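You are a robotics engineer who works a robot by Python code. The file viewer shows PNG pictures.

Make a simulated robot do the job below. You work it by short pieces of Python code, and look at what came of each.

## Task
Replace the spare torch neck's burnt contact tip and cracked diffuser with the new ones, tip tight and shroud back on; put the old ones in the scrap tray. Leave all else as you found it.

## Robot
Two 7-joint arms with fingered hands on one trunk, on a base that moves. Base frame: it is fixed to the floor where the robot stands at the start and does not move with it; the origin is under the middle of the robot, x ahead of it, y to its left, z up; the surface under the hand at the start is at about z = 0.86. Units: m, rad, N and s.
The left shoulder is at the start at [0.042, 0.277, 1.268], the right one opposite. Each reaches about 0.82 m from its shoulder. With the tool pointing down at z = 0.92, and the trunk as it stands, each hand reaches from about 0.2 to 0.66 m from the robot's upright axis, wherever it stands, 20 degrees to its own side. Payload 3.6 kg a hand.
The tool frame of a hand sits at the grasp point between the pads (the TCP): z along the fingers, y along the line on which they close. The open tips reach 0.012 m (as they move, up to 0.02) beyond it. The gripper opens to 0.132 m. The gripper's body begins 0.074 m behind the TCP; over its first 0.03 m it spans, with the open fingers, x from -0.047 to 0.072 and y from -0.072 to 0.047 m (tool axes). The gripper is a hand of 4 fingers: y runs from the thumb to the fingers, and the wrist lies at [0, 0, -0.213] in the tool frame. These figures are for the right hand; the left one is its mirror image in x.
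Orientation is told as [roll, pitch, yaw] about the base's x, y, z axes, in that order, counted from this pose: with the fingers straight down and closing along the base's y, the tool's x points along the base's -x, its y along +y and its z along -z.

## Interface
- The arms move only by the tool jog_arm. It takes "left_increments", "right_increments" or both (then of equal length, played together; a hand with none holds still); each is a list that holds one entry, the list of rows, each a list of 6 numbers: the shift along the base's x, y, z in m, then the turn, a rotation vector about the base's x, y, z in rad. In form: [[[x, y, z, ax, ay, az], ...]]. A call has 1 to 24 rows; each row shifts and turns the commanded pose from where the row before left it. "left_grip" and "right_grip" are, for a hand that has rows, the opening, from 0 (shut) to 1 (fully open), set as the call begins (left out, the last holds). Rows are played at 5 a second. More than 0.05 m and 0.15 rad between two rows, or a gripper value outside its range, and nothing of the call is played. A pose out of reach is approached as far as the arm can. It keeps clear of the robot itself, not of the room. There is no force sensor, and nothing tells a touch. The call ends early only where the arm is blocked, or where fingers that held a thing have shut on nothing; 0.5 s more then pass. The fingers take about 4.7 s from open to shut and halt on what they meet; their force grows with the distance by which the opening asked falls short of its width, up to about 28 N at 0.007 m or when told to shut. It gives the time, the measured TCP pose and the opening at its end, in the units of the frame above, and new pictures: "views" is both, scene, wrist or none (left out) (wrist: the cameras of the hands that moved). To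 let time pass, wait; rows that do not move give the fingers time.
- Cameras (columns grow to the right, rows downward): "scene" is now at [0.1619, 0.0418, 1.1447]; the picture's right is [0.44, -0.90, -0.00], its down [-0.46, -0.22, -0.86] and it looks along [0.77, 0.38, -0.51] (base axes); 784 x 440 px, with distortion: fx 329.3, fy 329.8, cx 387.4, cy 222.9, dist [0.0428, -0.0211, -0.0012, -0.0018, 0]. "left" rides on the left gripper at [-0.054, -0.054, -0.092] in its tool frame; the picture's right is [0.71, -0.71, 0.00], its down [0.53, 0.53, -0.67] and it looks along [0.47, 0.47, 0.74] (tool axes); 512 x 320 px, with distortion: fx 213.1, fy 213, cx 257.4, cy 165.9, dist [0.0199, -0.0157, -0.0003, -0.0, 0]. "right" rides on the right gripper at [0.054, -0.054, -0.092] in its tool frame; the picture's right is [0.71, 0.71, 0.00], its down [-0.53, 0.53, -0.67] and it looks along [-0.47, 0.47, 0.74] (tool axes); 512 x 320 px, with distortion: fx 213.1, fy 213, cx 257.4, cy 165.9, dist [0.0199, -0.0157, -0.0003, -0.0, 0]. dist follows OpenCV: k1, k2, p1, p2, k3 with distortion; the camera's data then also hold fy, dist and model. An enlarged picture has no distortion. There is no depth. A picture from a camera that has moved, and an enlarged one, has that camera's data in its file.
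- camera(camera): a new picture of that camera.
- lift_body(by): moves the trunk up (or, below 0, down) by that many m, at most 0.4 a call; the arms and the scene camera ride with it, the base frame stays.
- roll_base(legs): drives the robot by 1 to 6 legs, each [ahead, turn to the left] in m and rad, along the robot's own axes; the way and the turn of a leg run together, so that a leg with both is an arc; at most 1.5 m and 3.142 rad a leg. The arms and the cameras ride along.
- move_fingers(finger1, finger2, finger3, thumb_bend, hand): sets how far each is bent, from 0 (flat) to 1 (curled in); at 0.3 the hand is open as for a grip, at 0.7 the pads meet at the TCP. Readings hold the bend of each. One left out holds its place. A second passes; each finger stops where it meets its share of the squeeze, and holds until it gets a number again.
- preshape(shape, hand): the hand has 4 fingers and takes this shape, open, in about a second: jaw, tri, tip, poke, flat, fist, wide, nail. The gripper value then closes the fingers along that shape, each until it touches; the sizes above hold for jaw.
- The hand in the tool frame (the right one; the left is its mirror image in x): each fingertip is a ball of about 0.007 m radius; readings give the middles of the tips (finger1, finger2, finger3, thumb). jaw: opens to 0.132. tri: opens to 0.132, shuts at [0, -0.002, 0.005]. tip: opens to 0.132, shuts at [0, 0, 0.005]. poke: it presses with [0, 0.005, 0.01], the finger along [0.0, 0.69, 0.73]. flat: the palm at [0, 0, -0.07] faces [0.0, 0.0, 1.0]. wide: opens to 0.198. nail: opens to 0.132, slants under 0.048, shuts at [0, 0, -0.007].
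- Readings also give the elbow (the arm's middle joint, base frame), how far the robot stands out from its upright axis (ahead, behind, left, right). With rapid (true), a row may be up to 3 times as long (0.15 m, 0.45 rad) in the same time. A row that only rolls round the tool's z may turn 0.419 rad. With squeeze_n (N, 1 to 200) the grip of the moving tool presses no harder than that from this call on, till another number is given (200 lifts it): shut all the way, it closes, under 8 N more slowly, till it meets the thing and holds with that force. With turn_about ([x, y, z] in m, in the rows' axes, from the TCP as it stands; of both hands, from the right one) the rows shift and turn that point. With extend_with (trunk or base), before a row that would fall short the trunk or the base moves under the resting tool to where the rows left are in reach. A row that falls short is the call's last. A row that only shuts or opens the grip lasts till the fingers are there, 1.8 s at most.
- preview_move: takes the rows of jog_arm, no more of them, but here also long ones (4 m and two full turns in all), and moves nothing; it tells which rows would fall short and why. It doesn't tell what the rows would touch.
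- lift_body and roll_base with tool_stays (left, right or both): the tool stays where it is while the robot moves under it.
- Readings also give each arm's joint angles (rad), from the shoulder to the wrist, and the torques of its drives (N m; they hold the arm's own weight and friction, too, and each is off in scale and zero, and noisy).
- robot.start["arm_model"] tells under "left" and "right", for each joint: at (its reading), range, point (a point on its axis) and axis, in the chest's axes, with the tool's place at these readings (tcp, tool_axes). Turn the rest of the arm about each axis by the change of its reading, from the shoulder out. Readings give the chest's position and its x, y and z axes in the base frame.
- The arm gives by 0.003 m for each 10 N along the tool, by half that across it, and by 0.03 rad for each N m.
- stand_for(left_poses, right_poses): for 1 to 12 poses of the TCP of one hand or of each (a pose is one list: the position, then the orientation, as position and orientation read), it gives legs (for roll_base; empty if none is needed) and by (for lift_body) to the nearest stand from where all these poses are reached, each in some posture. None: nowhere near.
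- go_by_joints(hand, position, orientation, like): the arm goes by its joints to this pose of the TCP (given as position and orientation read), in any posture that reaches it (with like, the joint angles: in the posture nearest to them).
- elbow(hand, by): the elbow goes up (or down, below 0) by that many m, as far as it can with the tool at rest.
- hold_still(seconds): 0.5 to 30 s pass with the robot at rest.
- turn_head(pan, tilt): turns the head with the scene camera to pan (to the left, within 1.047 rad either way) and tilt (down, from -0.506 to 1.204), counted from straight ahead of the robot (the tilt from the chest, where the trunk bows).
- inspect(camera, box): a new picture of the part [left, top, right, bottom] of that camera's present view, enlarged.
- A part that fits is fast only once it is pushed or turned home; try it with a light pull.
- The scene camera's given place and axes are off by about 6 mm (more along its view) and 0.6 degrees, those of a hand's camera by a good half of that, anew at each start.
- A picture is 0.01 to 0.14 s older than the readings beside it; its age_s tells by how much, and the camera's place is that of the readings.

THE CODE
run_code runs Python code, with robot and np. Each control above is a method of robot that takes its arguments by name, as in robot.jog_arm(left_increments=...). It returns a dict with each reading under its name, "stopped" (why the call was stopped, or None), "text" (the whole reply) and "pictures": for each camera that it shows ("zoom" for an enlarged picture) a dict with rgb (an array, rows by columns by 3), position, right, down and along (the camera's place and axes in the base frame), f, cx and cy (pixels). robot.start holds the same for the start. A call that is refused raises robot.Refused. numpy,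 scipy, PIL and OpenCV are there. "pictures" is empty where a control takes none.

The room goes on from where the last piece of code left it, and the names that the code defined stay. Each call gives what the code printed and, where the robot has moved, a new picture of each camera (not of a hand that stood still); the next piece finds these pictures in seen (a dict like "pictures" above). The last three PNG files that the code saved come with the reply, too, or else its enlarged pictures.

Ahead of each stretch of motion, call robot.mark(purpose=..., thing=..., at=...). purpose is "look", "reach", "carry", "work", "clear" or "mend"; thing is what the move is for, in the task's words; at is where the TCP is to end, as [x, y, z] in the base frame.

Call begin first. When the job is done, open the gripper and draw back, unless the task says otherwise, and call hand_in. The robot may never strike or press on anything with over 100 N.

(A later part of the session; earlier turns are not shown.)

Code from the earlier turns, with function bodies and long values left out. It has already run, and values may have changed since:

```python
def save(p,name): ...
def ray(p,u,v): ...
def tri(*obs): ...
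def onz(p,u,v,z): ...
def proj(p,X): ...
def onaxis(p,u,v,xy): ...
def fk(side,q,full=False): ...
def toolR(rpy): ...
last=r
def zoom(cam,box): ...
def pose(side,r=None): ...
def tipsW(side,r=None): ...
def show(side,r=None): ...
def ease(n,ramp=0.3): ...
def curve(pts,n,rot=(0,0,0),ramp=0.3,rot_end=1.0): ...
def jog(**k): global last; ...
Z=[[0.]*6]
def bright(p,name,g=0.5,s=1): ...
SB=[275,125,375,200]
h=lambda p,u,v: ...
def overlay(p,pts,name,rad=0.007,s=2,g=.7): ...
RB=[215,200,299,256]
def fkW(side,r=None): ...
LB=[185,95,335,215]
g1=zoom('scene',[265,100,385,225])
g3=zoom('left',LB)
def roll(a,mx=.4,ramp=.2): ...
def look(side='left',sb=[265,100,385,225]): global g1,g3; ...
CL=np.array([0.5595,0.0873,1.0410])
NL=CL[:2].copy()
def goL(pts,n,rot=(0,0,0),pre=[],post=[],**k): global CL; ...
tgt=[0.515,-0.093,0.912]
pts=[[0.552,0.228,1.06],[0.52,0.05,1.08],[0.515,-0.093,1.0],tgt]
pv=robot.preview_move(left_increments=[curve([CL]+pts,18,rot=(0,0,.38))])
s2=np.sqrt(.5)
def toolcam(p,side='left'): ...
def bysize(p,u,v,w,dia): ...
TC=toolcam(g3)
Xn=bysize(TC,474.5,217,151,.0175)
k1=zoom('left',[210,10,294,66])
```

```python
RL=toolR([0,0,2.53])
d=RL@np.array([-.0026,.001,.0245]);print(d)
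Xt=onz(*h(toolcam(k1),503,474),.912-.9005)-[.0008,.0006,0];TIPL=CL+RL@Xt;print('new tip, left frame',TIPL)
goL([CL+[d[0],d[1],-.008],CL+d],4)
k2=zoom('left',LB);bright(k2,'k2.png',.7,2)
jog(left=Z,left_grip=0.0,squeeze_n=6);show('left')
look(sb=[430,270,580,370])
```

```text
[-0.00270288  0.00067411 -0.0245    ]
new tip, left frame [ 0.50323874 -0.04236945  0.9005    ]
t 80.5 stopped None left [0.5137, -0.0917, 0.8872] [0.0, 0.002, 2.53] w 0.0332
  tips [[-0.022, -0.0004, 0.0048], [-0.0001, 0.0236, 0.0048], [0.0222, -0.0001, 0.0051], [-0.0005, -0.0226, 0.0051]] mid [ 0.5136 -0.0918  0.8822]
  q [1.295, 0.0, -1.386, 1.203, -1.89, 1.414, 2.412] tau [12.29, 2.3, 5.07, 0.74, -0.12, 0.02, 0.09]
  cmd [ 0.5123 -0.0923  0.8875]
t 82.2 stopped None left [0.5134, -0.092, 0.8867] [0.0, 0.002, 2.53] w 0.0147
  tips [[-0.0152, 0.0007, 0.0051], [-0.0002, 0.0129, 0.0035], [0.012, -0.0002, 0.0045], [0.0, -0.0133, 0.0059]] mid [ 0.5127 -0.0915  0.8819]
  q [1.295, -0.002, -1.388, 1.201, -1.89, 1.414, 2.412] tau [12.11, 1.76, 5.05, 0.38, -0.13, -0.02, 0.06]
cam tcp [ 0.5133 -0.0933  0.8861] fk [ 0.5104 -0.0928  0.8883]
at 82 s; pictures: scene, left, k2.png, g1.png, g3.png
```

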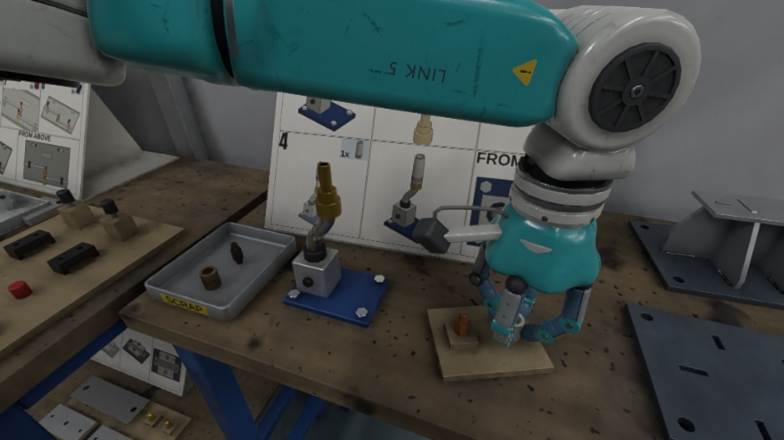

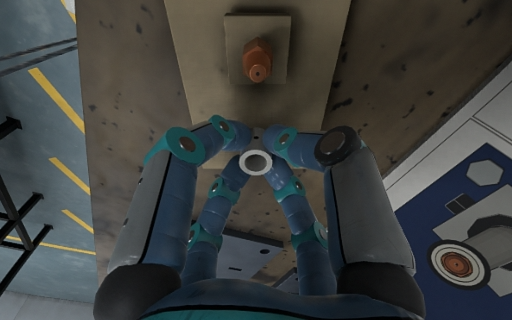

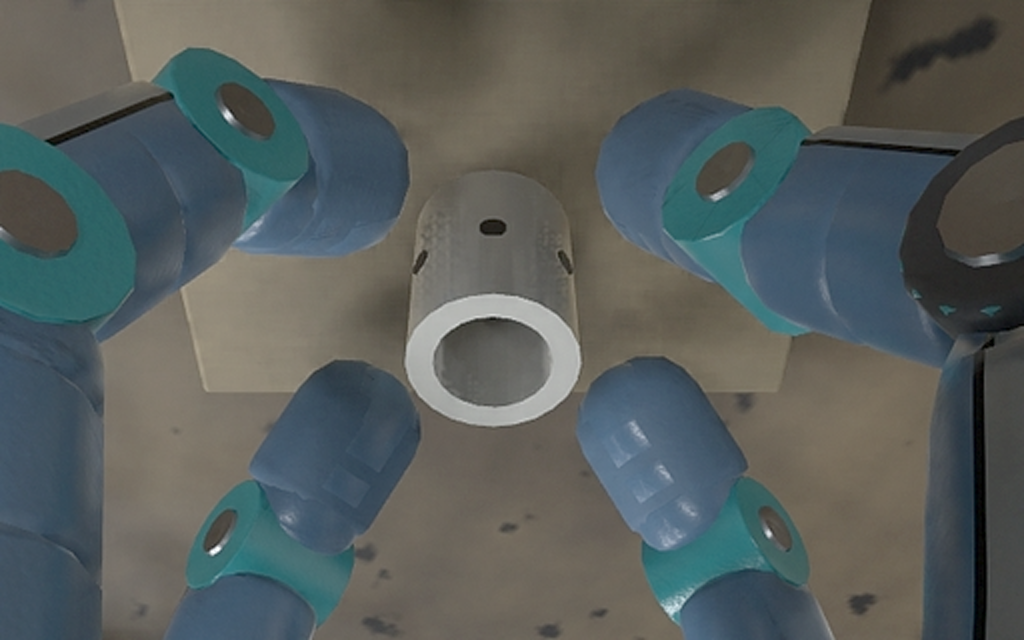

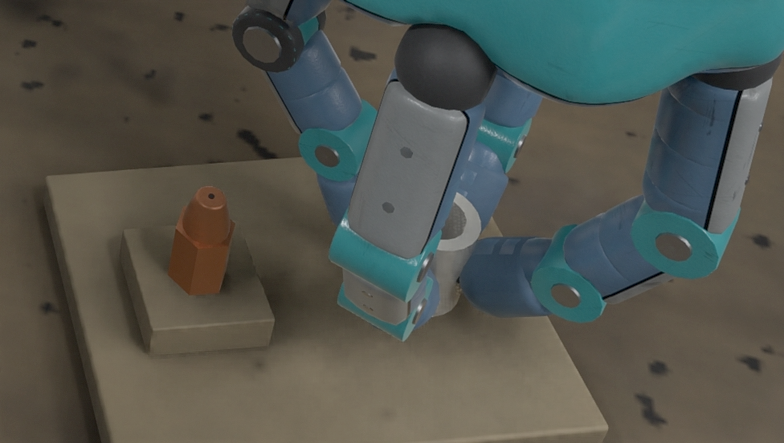

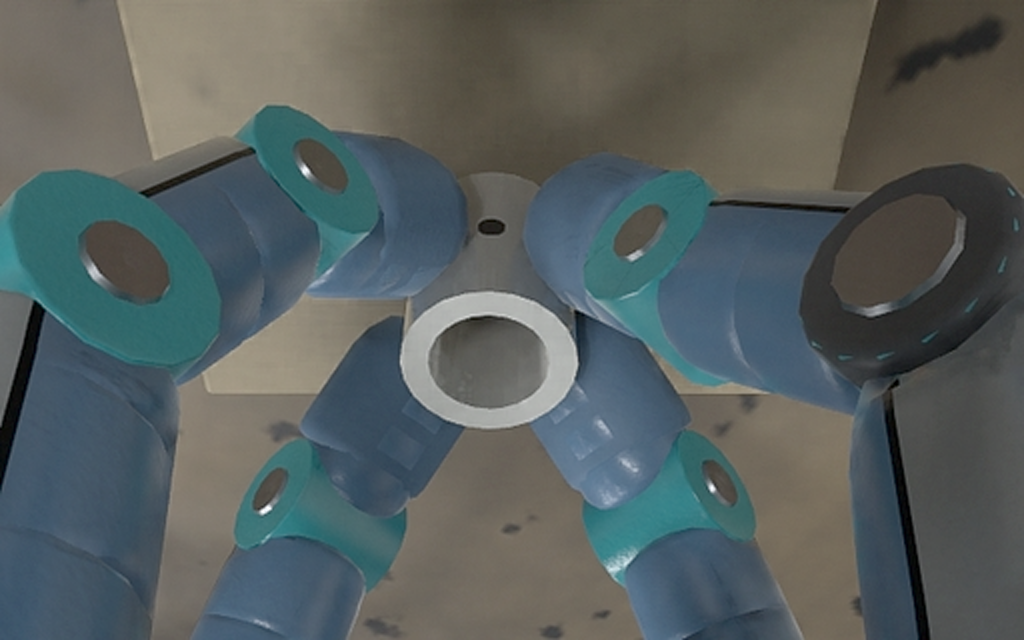

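```python
k3=zoom('left',[215,30,299,90]);HOV2=(dict(last),CL.copy())
tgt=[NL[0],NL[1],1.044]
robot.mark(purpose='carry',thing='new diffuser',at=[NL[0],NL[1],1.013])
goL([[CL[0],CL[1],1.09],[NL[0],NL[1],1.10],tgt],15,rot=(0,0,.12))
SB2=[270,115,380,200]
look(sb=SB2);g2=zoom('right',RB);bright(g2,'g2.png',.7,2)
```

```text
t 85.7 stopped None left [0.559, 0.0879, 1.0454] [0.007, 0.003, 2.653] w 0.0138
  tips [[-0.0142, -0.001, 0.006], [-0.0003, 0.0135, 0.0051], [0.012, -0.0002, 0.0045], [0.0, -0.0133, 0.0059]] mid [0.5586 0.0884 1.04  ]
  q [1.375, 0.628, -1.157, 1.747, -1.644, 1.641, 2.449] tau [13.82, 4.34, 6.02, -0.45, -0.12, 0.0, 0.07]
  cmd [0.5595 0.0873 1.044 ]
cam tcp [0.5585 0.0869 1.0444] fk [0.5565 0.0869 1.0459]
at 86 s; pictures: scene, left, g1.png, g3.png, g2.png
```

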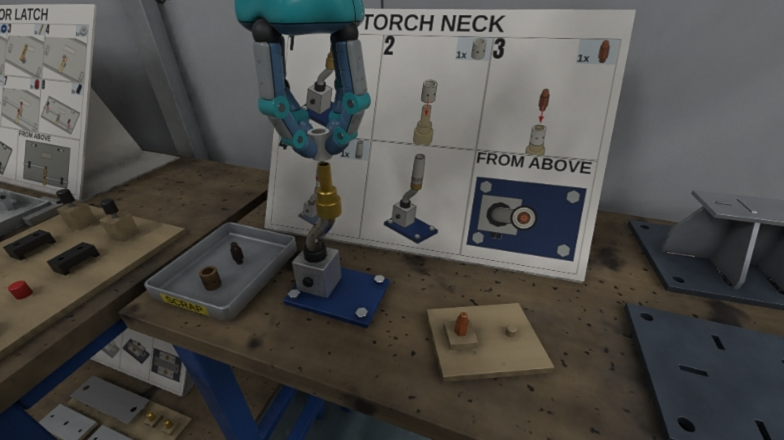

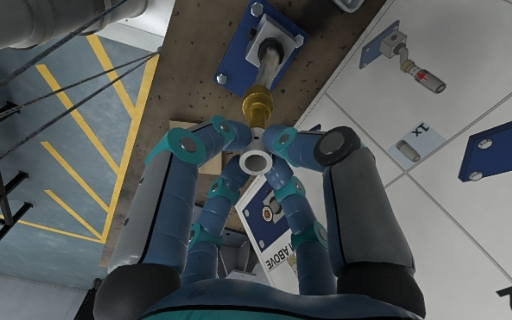

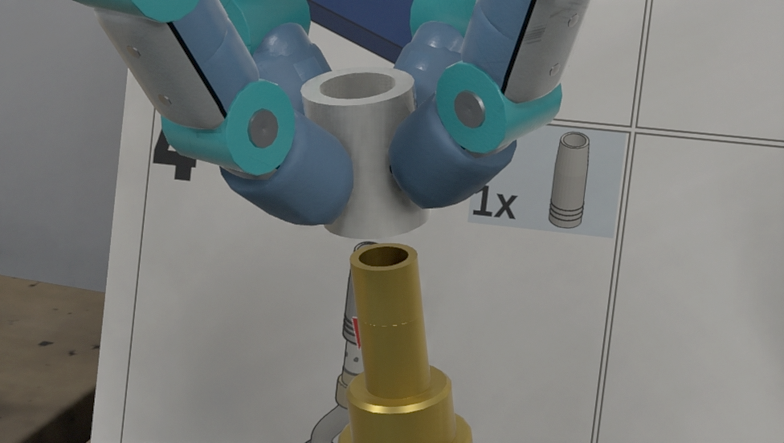

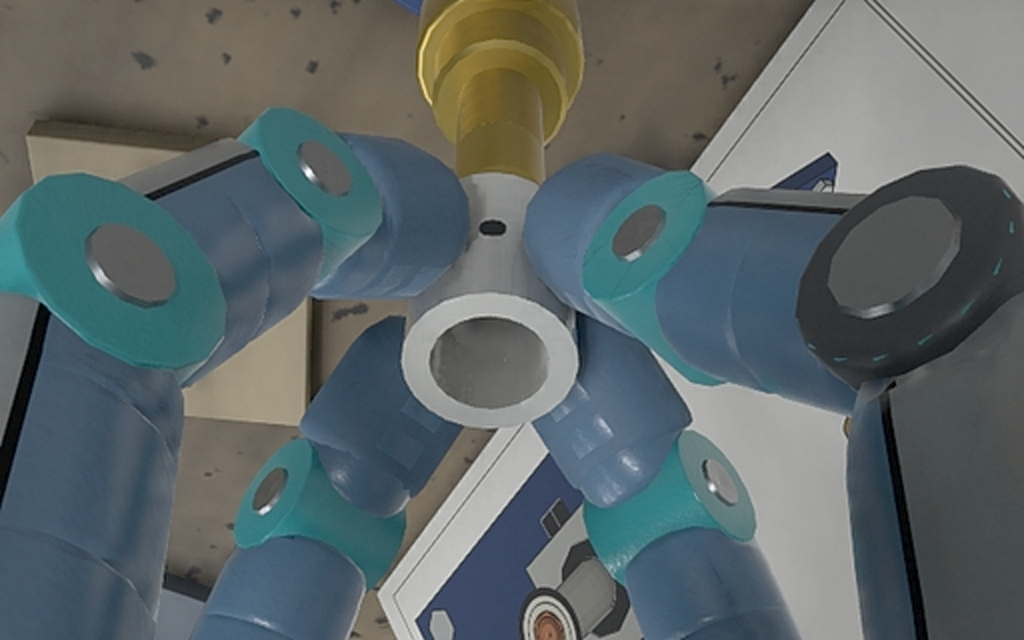

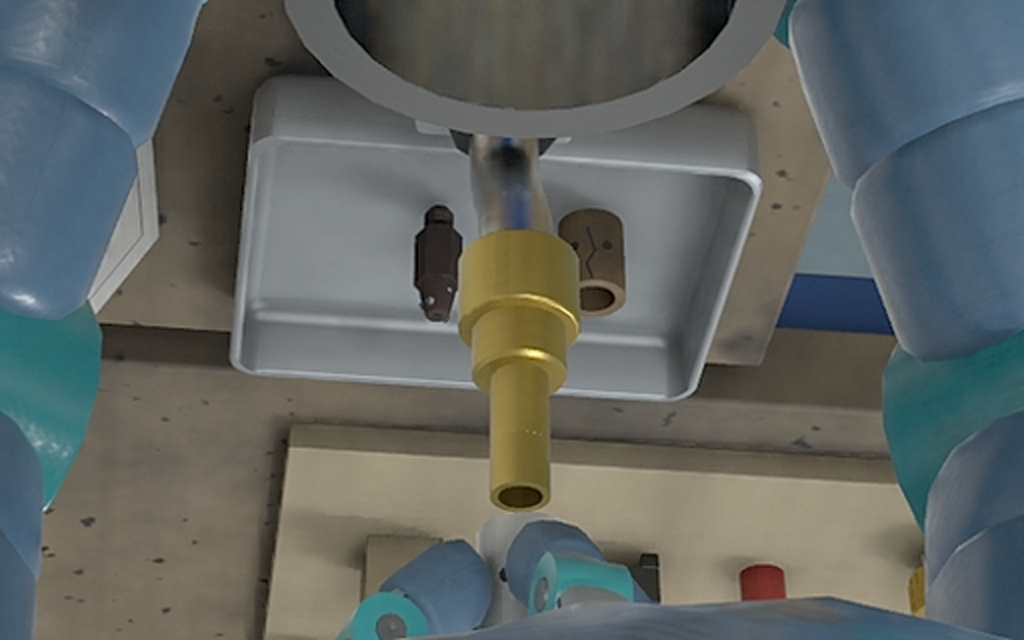

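```python
goL([CL+[.0009,-.0005,-.005]],2)
look(sb=SB2);g2=zoom('right',RB);bright(g2,'g2.png',.7,2);bright(g1,'g1.png',.9,2)
```

```text
t 86.6 stopped None left [0.5603, 0.086, 1.0384] [0.007, 0.003, 2.653] w 0.0137
  tips [[-0.0142, -0.001, 0.006], [-0.0003, 0.0135, 0.0051], [0.012, -0.0002, 0.0045], [0.0, -0.0133, 0.0059]] mid [0.5599 0.0865 1.033 ]
  q [1.368, 0.623, -1.164, 1.738, -1.655, 1.632, 2.443] tau [13.26, 4.77, 5.89, -0.43, -0.09, 0.0, 0.07]
  cmd [0.5604 0.0868 1.039 ]
cam tcp [0.56   0.0858 1.0387] fk [0.5585 0.0863 1.0403]
at 87 s; pictures: scene, left, g3.png, g2.png, g1.png
```

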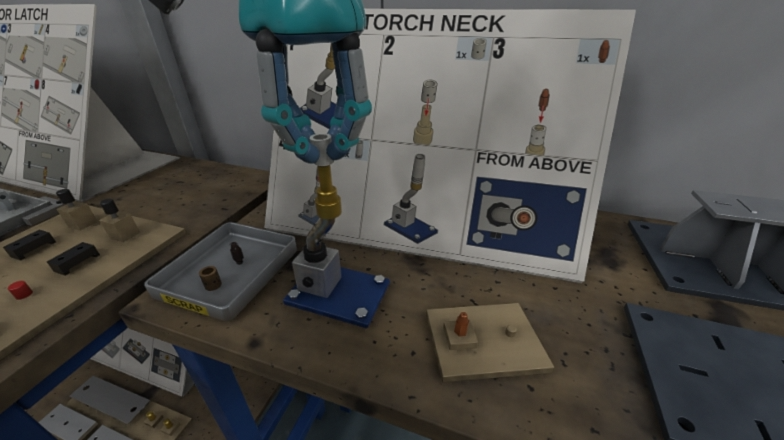

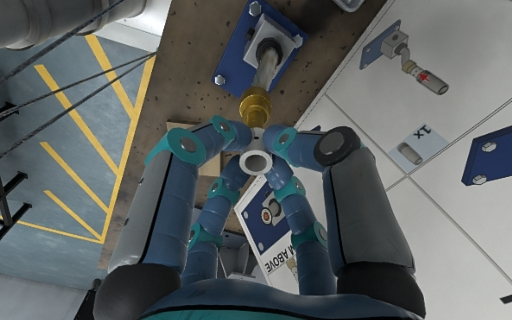

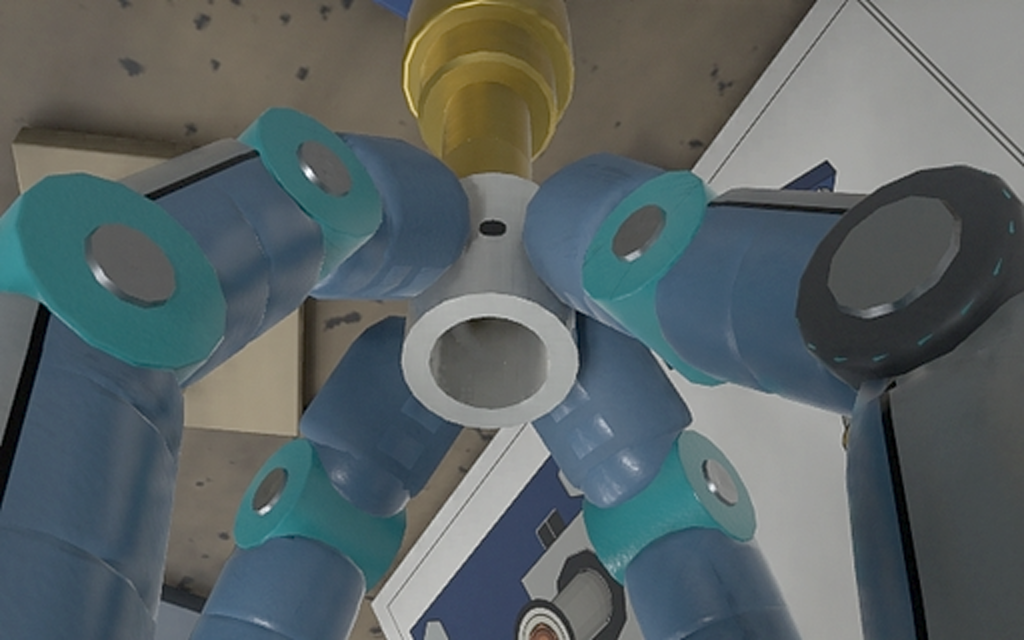

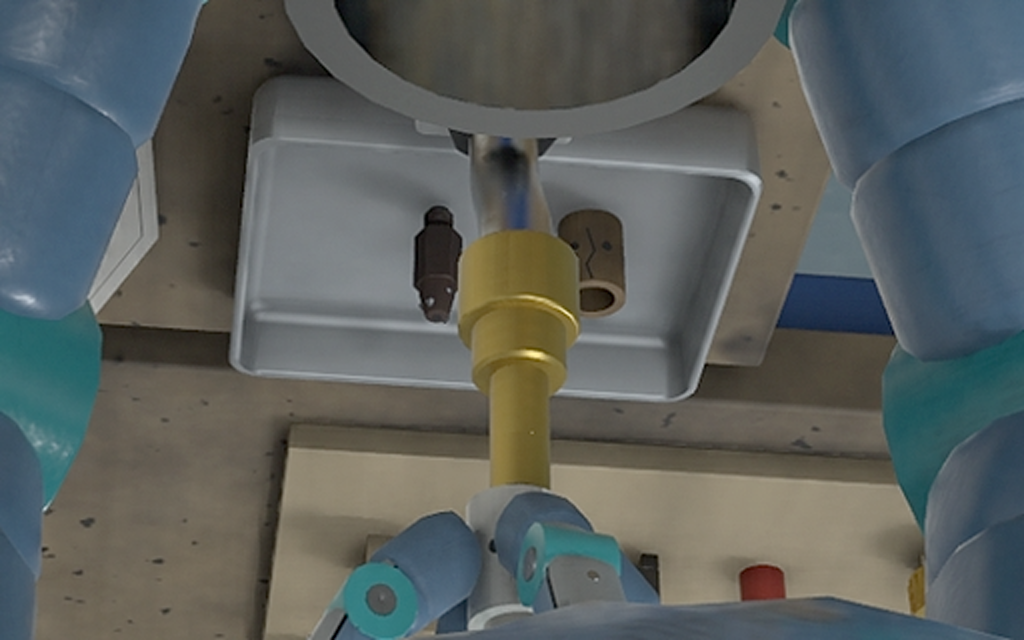

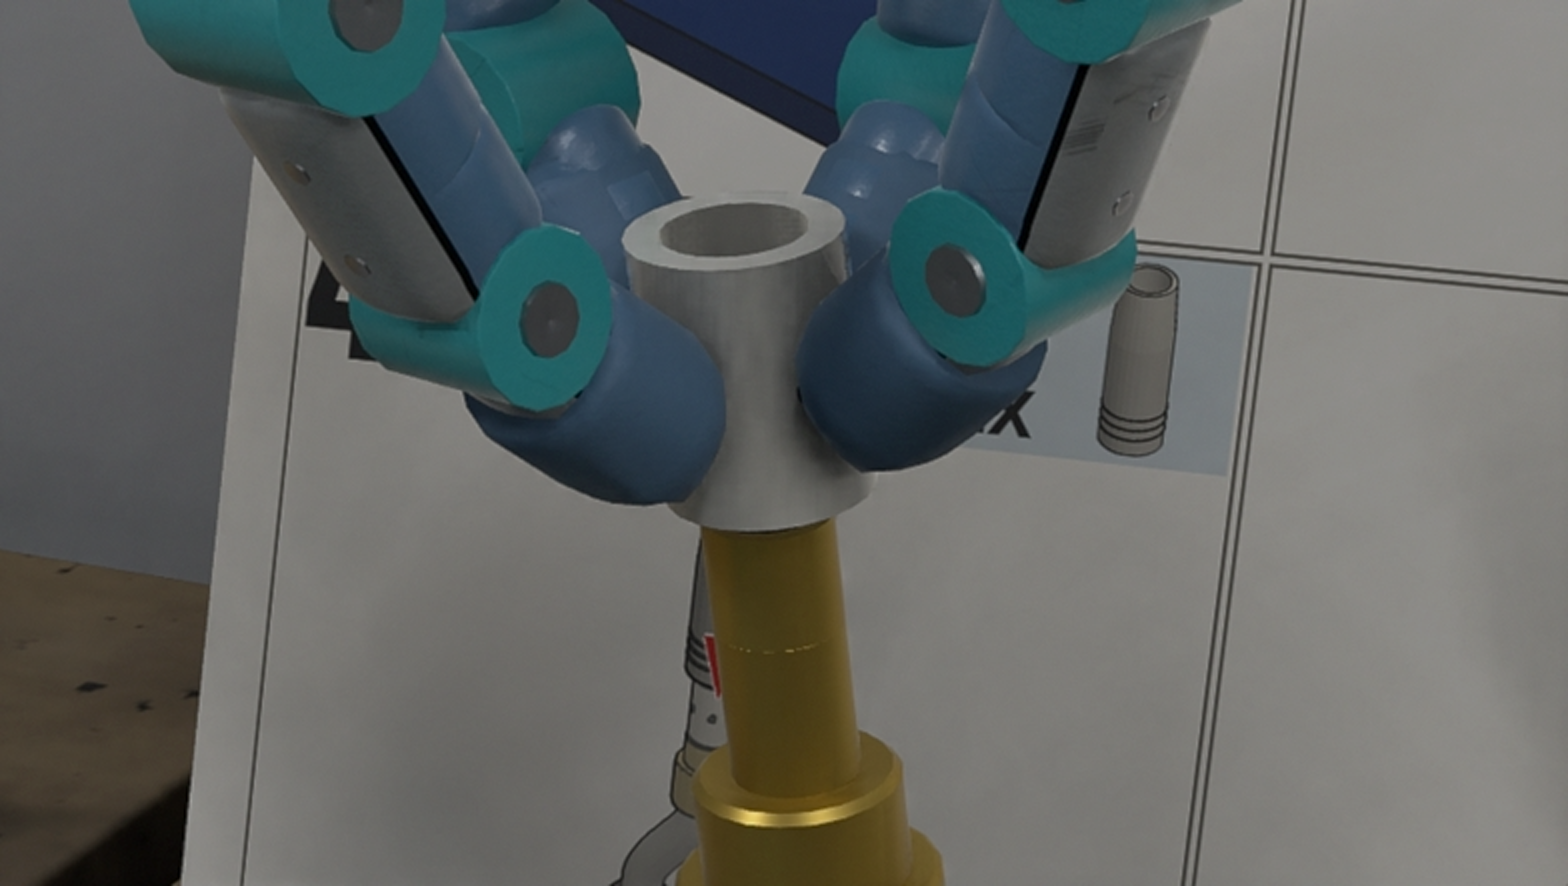

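```python
goL([CL+[-.0007,.0002,-.0005],CL+[-.0007,.0002,-.004]],3)
look(sb=SB2);bright(g1,'g1.png',.9,2)
```

```text
t 87.7 stopped None left [0.5602, 0.0864, 1.0341] [0.005, 0.004, 2.652] w 0.0138
  tips [[-0.0142, -0.001, 0.006], [-0.0003, 0.0135, 0.0051], [0.012, -0.0002, 0.0045], [0.0, -0.0133, 0.0059]] mid [0.5598 0.0869 1.0287]
  q [1.361, 0.621, -1.169, 1.738, -1.662, 1.627, 2.443] tau [13.32, 4.59, 6.03, -0.56, -0.13, -0.09, 0.05]
  cmd [0.5597 0.087  1.035 ]
cam tcp [0.56   0.0872 1.0329] fk [0.5581 0.0866 1.0359]
at 88 s; pictures: scene, left, g3.png, g1.png
```

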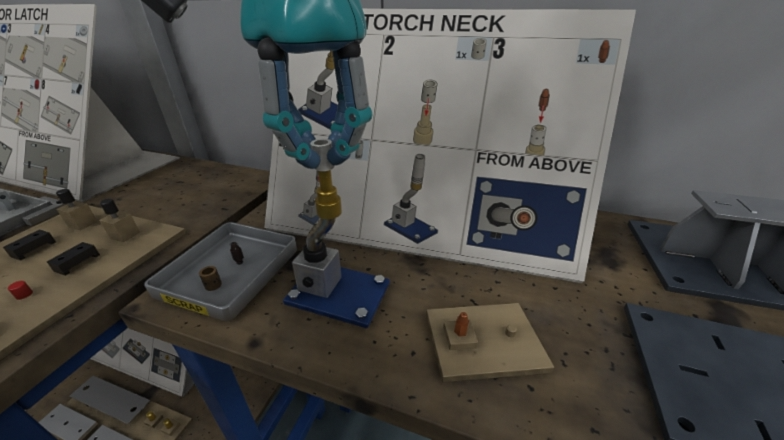

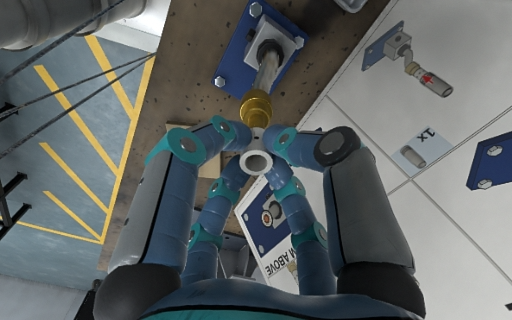

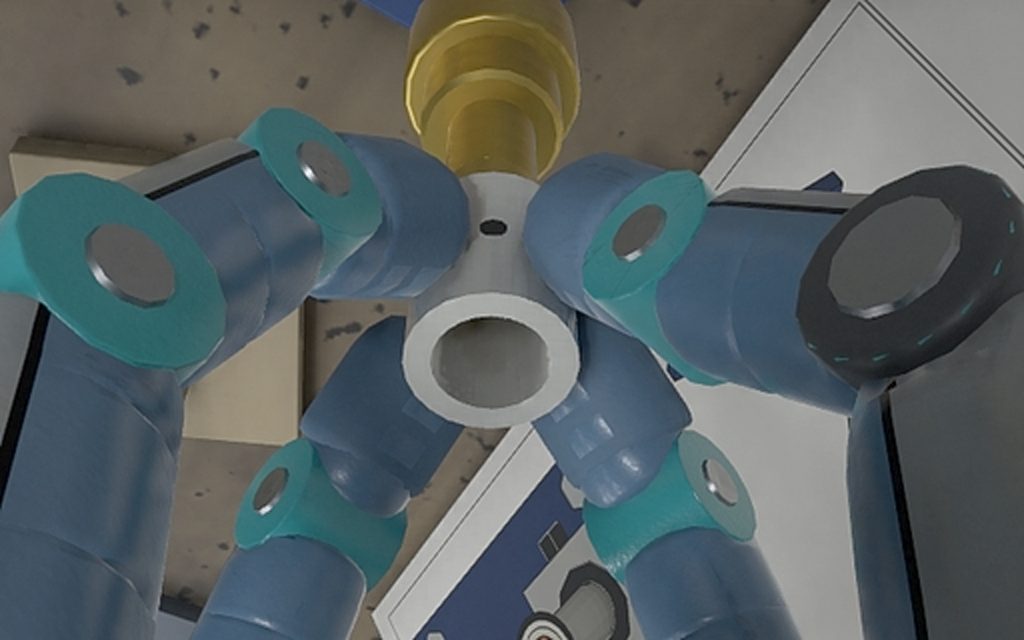

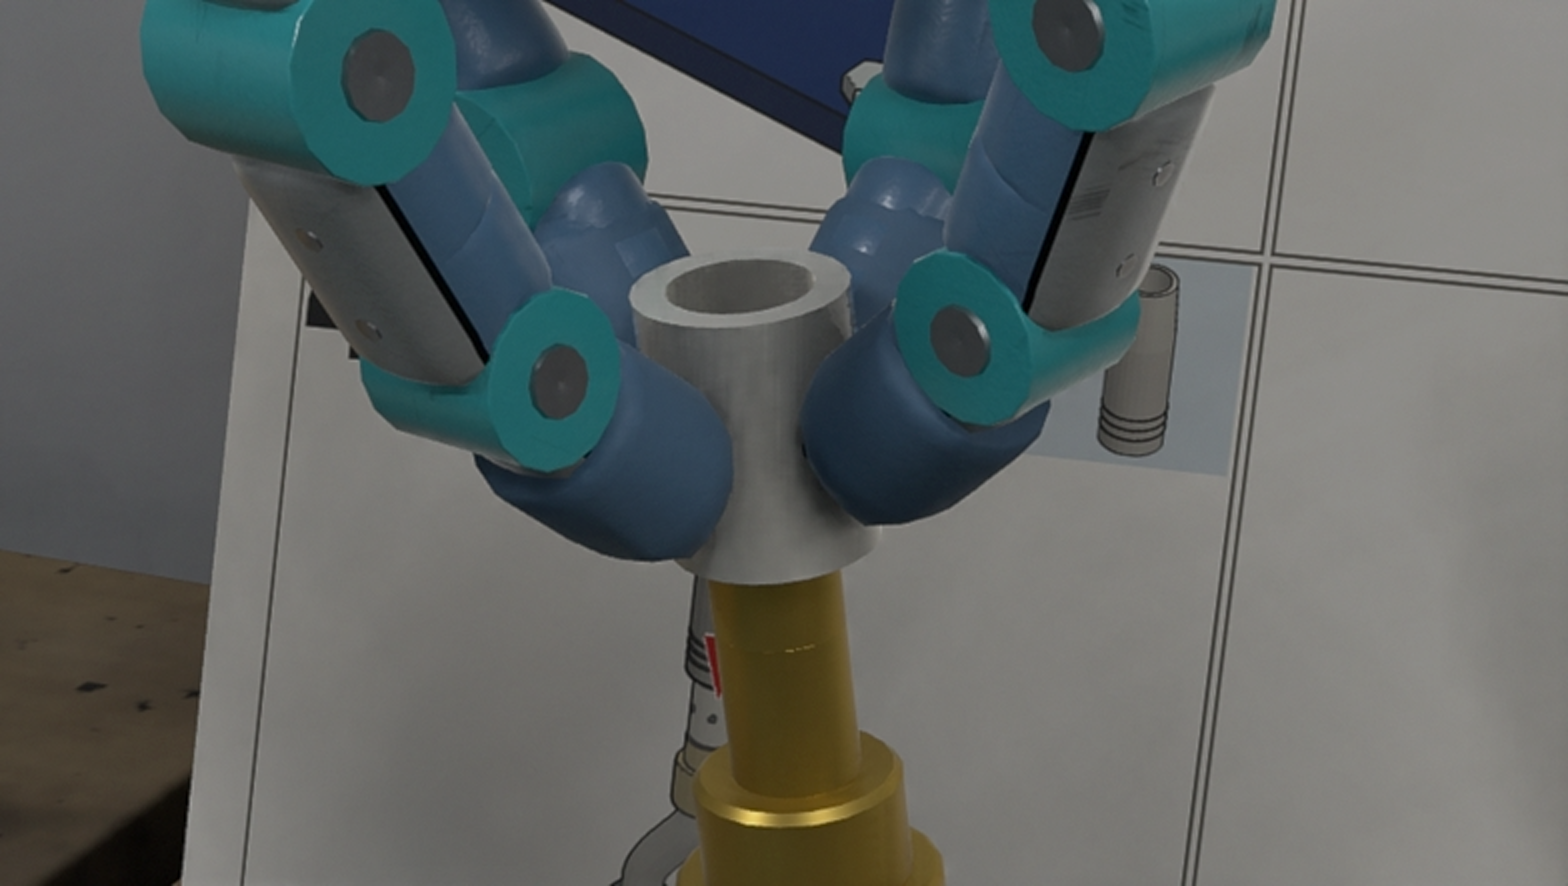

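```python
robot.mark(purpose='work',thing='new diffuser',at=[NL[0],NL[1],1.0125])
goL([CL+[-.0002,.0003,-.0225]],6)
look(sb=SB)
```

```text
t 89.4 stopped None left [0.5604, 0.087, 1.0137] [0.006, 0.005, 2.653] w 0.0139
  tips [[-0.0142, -0.001, 0.006], [-0.0003, 0.0136, 0.0053], [0.012, -0.0002, 0.0045], [0.0, -0.0133, 0.0059]] mid [0.56   0.0875 1.0083]
  q [1.33, 0.611, -1.196, 1.735, -1.7, 1.595, 2.44] tau [13.03, 5.24, 5.74, -0.27, -0.12, 0.05, 0.03]
  cmd [0.5595 0.0873 1.0125]
cam tcp [0.5606 0.087  1.0116] fk [0.5574 0.0861 1.0146]
at 89 s; pictures: scene, left, g1.png, g3.png
```

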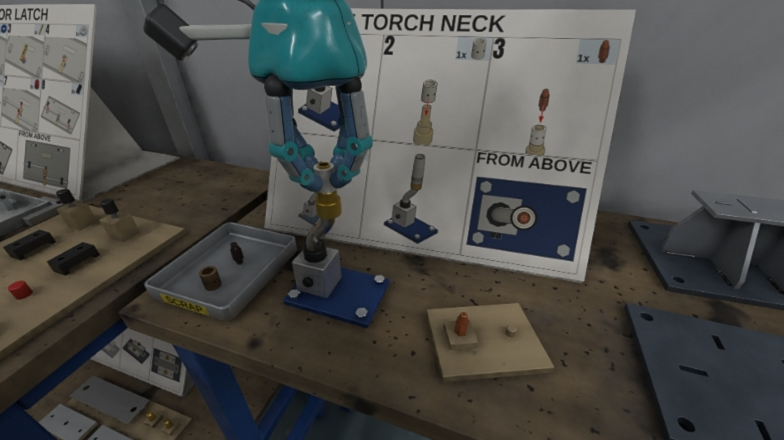

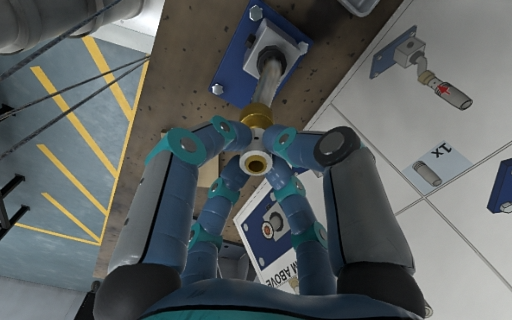

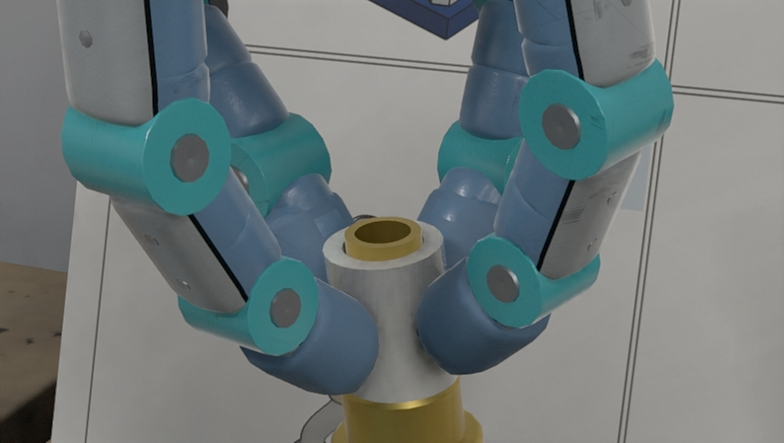

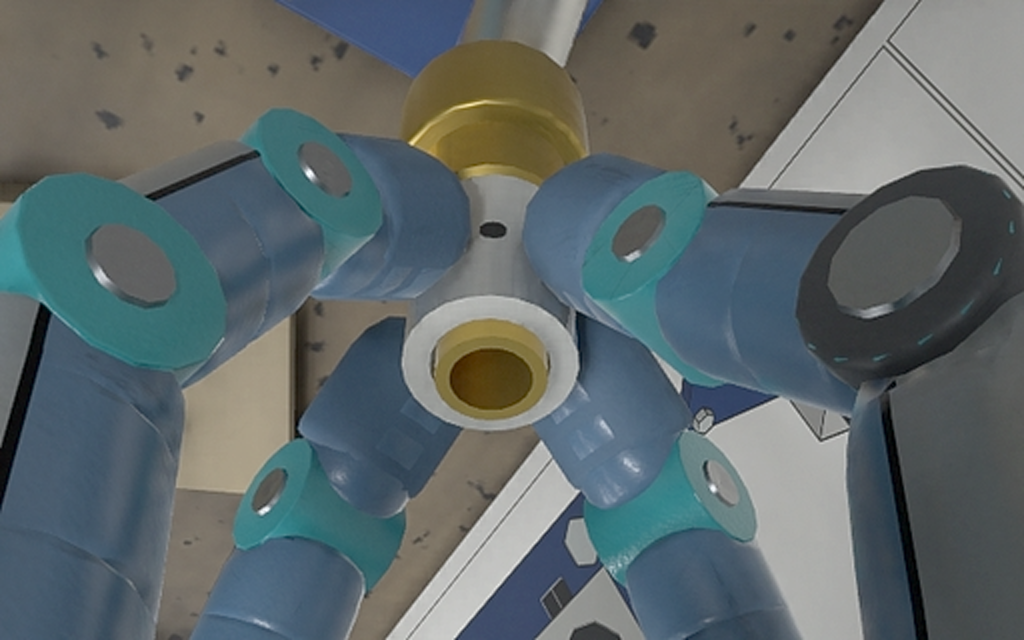

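```python
robot.mark(purpose='clear',thing='new diffuser',at=CL.tolist())
jog(left=Z,left_grip=0.21)
tgt=[0.5033,-0.0425,0.912]
robot.mark(purpose='reach',thing='new contact tip',at=[0.5033,-0.0425,0.892])
goL([[CL[0],CL[1],1.085],[0.505,-0.04,1.06],tgt],13,rot=(0,0,-.12))
look(sb=[400,270,550,370])
e5=zoom('scene',SB);bright(e5,'e5.png',.8,1)
```

```text
t 94.0 stopped None left [0.5049, -0.042, 0.9121] [0.007, 0.004, 2.533] w 0.0278
  tips [[-0.0213, -0.0002, 0.0048], [0.0005, 0.02, 0.0052], [0.0202, -0.0005, 0.0058], [0.0001, -0.0201, 0.0055]] mid [ 0.5049 -0.0418  0.9068]
  q [1.304, 0.197, -1.393, 1.494, -1.857, 1.442, 2.508] tau [12.31, 2.82, 5.57, 0.32, -0.14, -0.02, 0.07]
  cmd [ 0.5033 -0.0425  0.912 ]
cam tcp [ 0.5033 -0.0422  0.9124] fk [ 0.502  -0.0423  0.9138]
at 94 s; pictures: scene, left, g1.png, g3.png, e5.png
```

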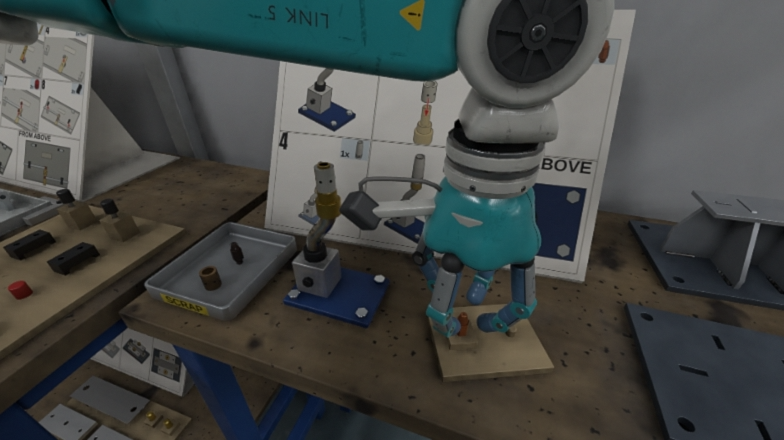

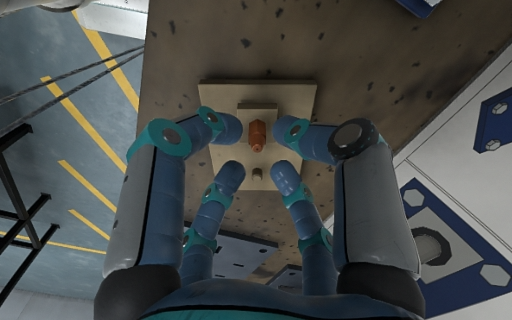

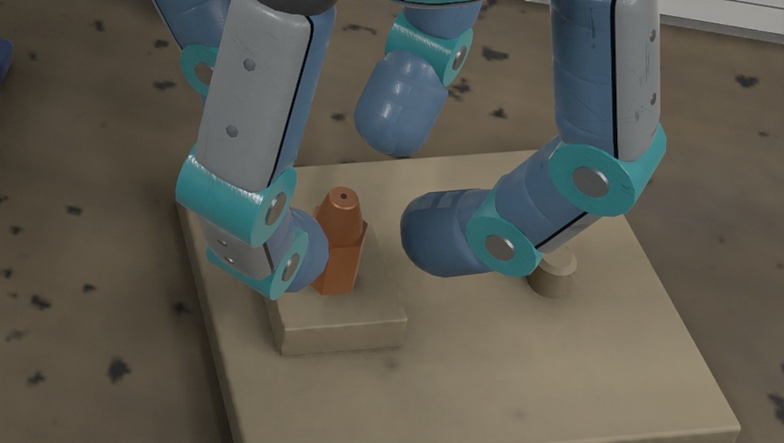

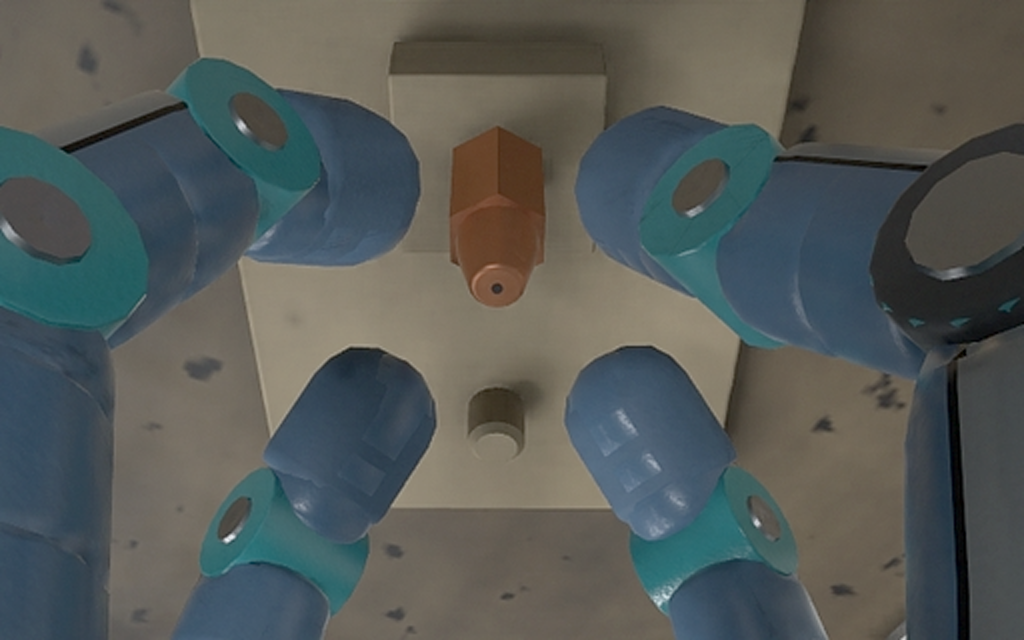

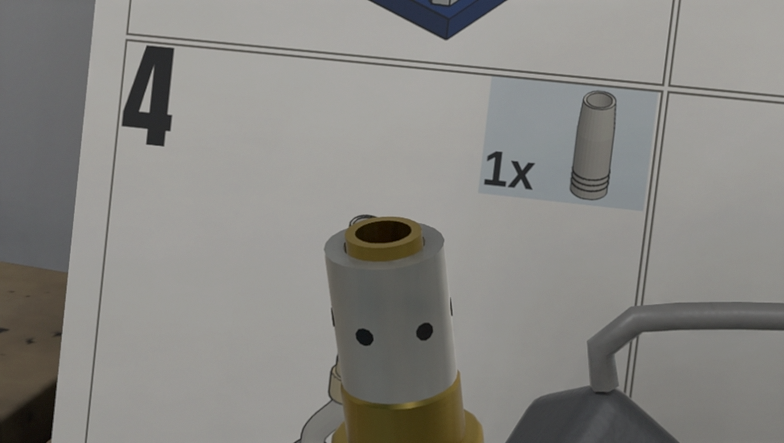

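```python
a=onz(*h(TC,497,289),.0117);b=onz(*h(TC,498,396),-.0085);print(a,b)
d=RL@np.r_[np.clip((a-b)[:2],-.001,.001),.020]
goL([CL+d],4)
k2=zoom('left',LB);bright(k2,'k2.png',.7,2)
jog(left=Z,left_grip=0.0,squeeze_n=10);show('left')
look(sb=[400,270,550,370])
```

```text
[0.0021 0.0023 0.0117] [ 0.0007  0.0008 -0.0085]
t 95.3 stopped None left [0.504, -0.0449, 0.8925] [0.007, 0.004, 2.533] w 0.0278
  tips [[-0.0213, -0.0002, 0.0048], [0.0005, 0.02, 0.0052], [0.0202, -0.0005, 0.0058], [0.0001, -0.0201, 0.0055]] mid [ 0.504  -0.0447  0.8872]
  q [1.276, 0.175, -1.417, 1.452, -1.881, 1.41, 2.492] tau [12.9, 2.34, 5.65, 0.01, -0.07, 0.04, 0.06]
  cmd [ 0.5035 -0.0439  0.892 ]
t 97.0 stopped None left [0.5041, -0.0448, 0.8927] [0.007, 0.004, 2.533] w 0.0085
  tips [[-0.0124, 0.0003, 0.0056], [-0.0003, 0.0098, 0.0049], [0.0083, 0.0003, 0.0042], [-0.0004, -0.0094, 0.0047]] mid [ 0.503  -0.0444  0.8878]
  q [1.278, 0.175, -1.417, 1.452, -1.881, 1.41, 2.492] tau [12.3, 2.25, 5.56, 0.35, -0.11, -0.02, 0.07]
cam tcp [ 0.5035 -0.045   0.8933] fk [ 0.5026 -0.0448  0.8945]
at 97 s; pictures: scene, left, k2.png, g1.png, g3.png
```

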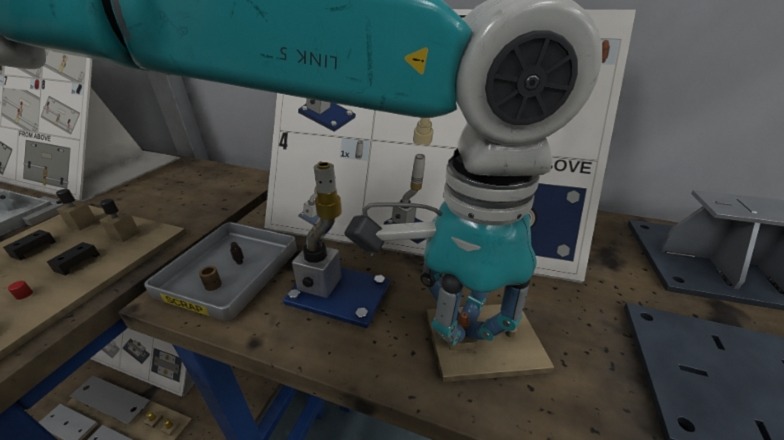

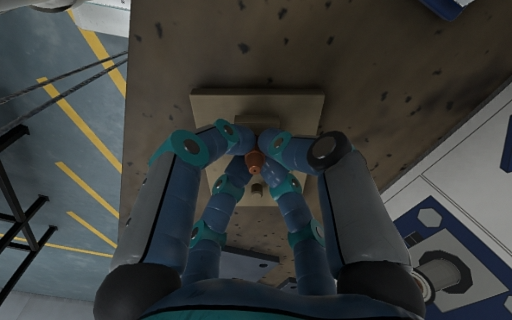

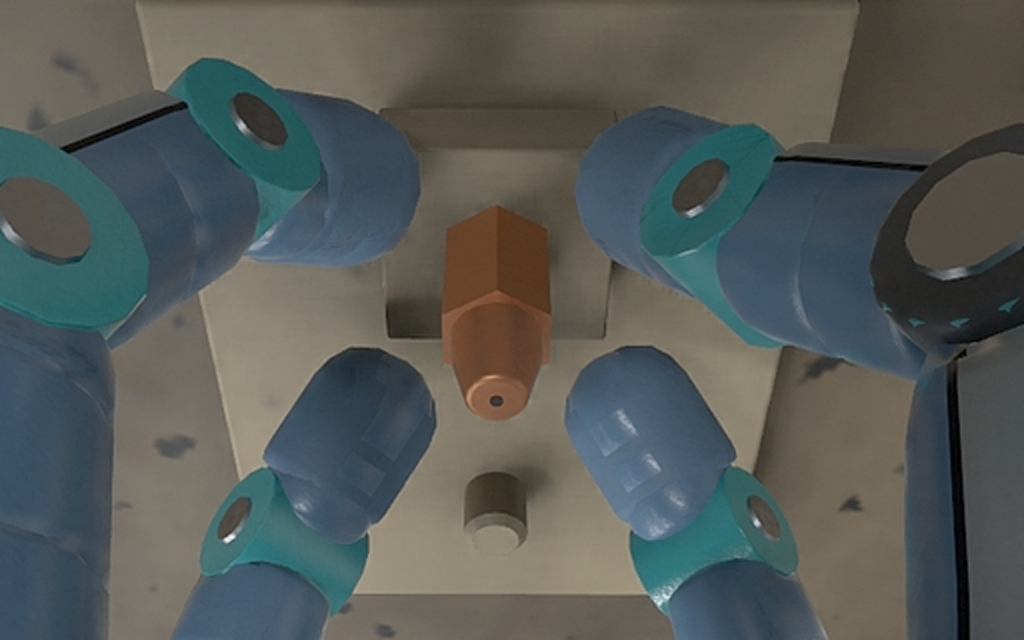

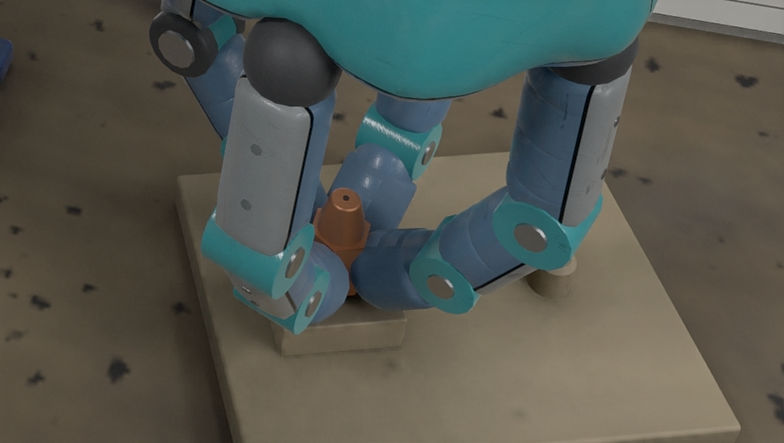

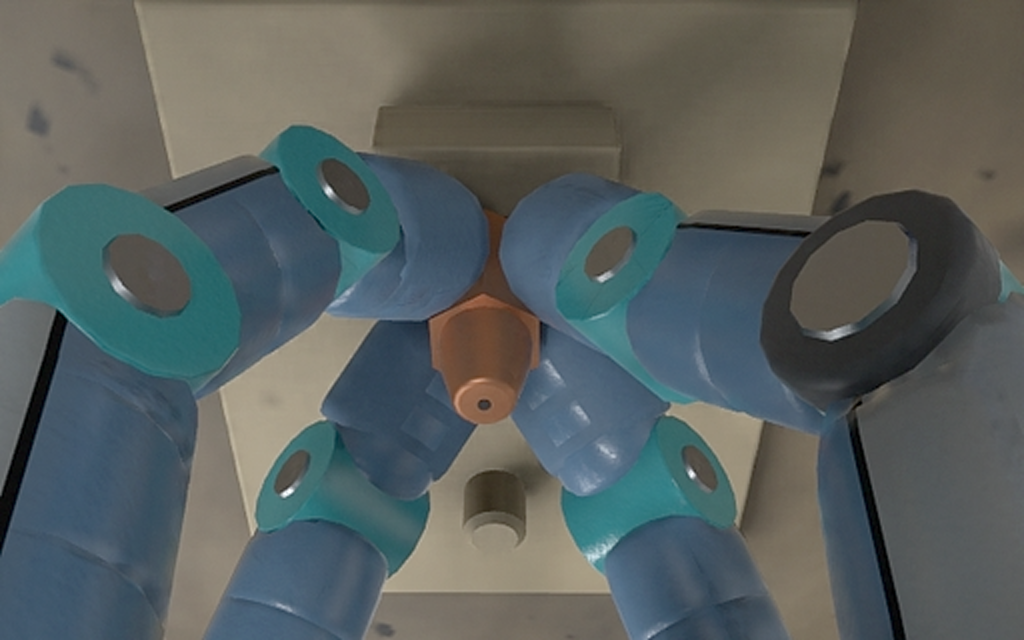

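```python
tgt=[NL[0]+.0008,NL[1],1.046]
robot.mark(purpose='carry',thing='new contact tip',at=tgt)
goL([[CL[0],CL[1],1.09],[tgt[0],tgt[1],1.10],tgt],14,rot=(0,0,.12))
look(sb=SB2);bright(g1,'g1.png',.9,2);g2=zoom('right',RB);bright(g2,'g2.png',.7,2)
```

```text
t 100.3 stopped None left [0.5597, 0.0871, 1.045] [0.008, 0.004, 2.652] w 0.0084
  tips [[-0.0124, 0.0003, 0.0056], [-0.0003, 0.0098, 0.0049], [0.0074, -0.0003, 0.0051], [-0.0004, -0.0094, 0.0047]] mid [0.5584 0.0876 1.0399]
  q [1.377, 0.632, -1.157, 1.745, -1.641, 1.639, 2.445] tau [13.88, 4.57, 5.99, -0.59, -0.12, 0.03, 0.07]
  cmd [0.5603 0.0873 1.046 ]
cam tcp [0.5597 0.0877 1.0437] fk [0.5578 0.0879 1.0469]
at 100 s; pictures: scene, left, g3.png, g1.png, g2.png
```

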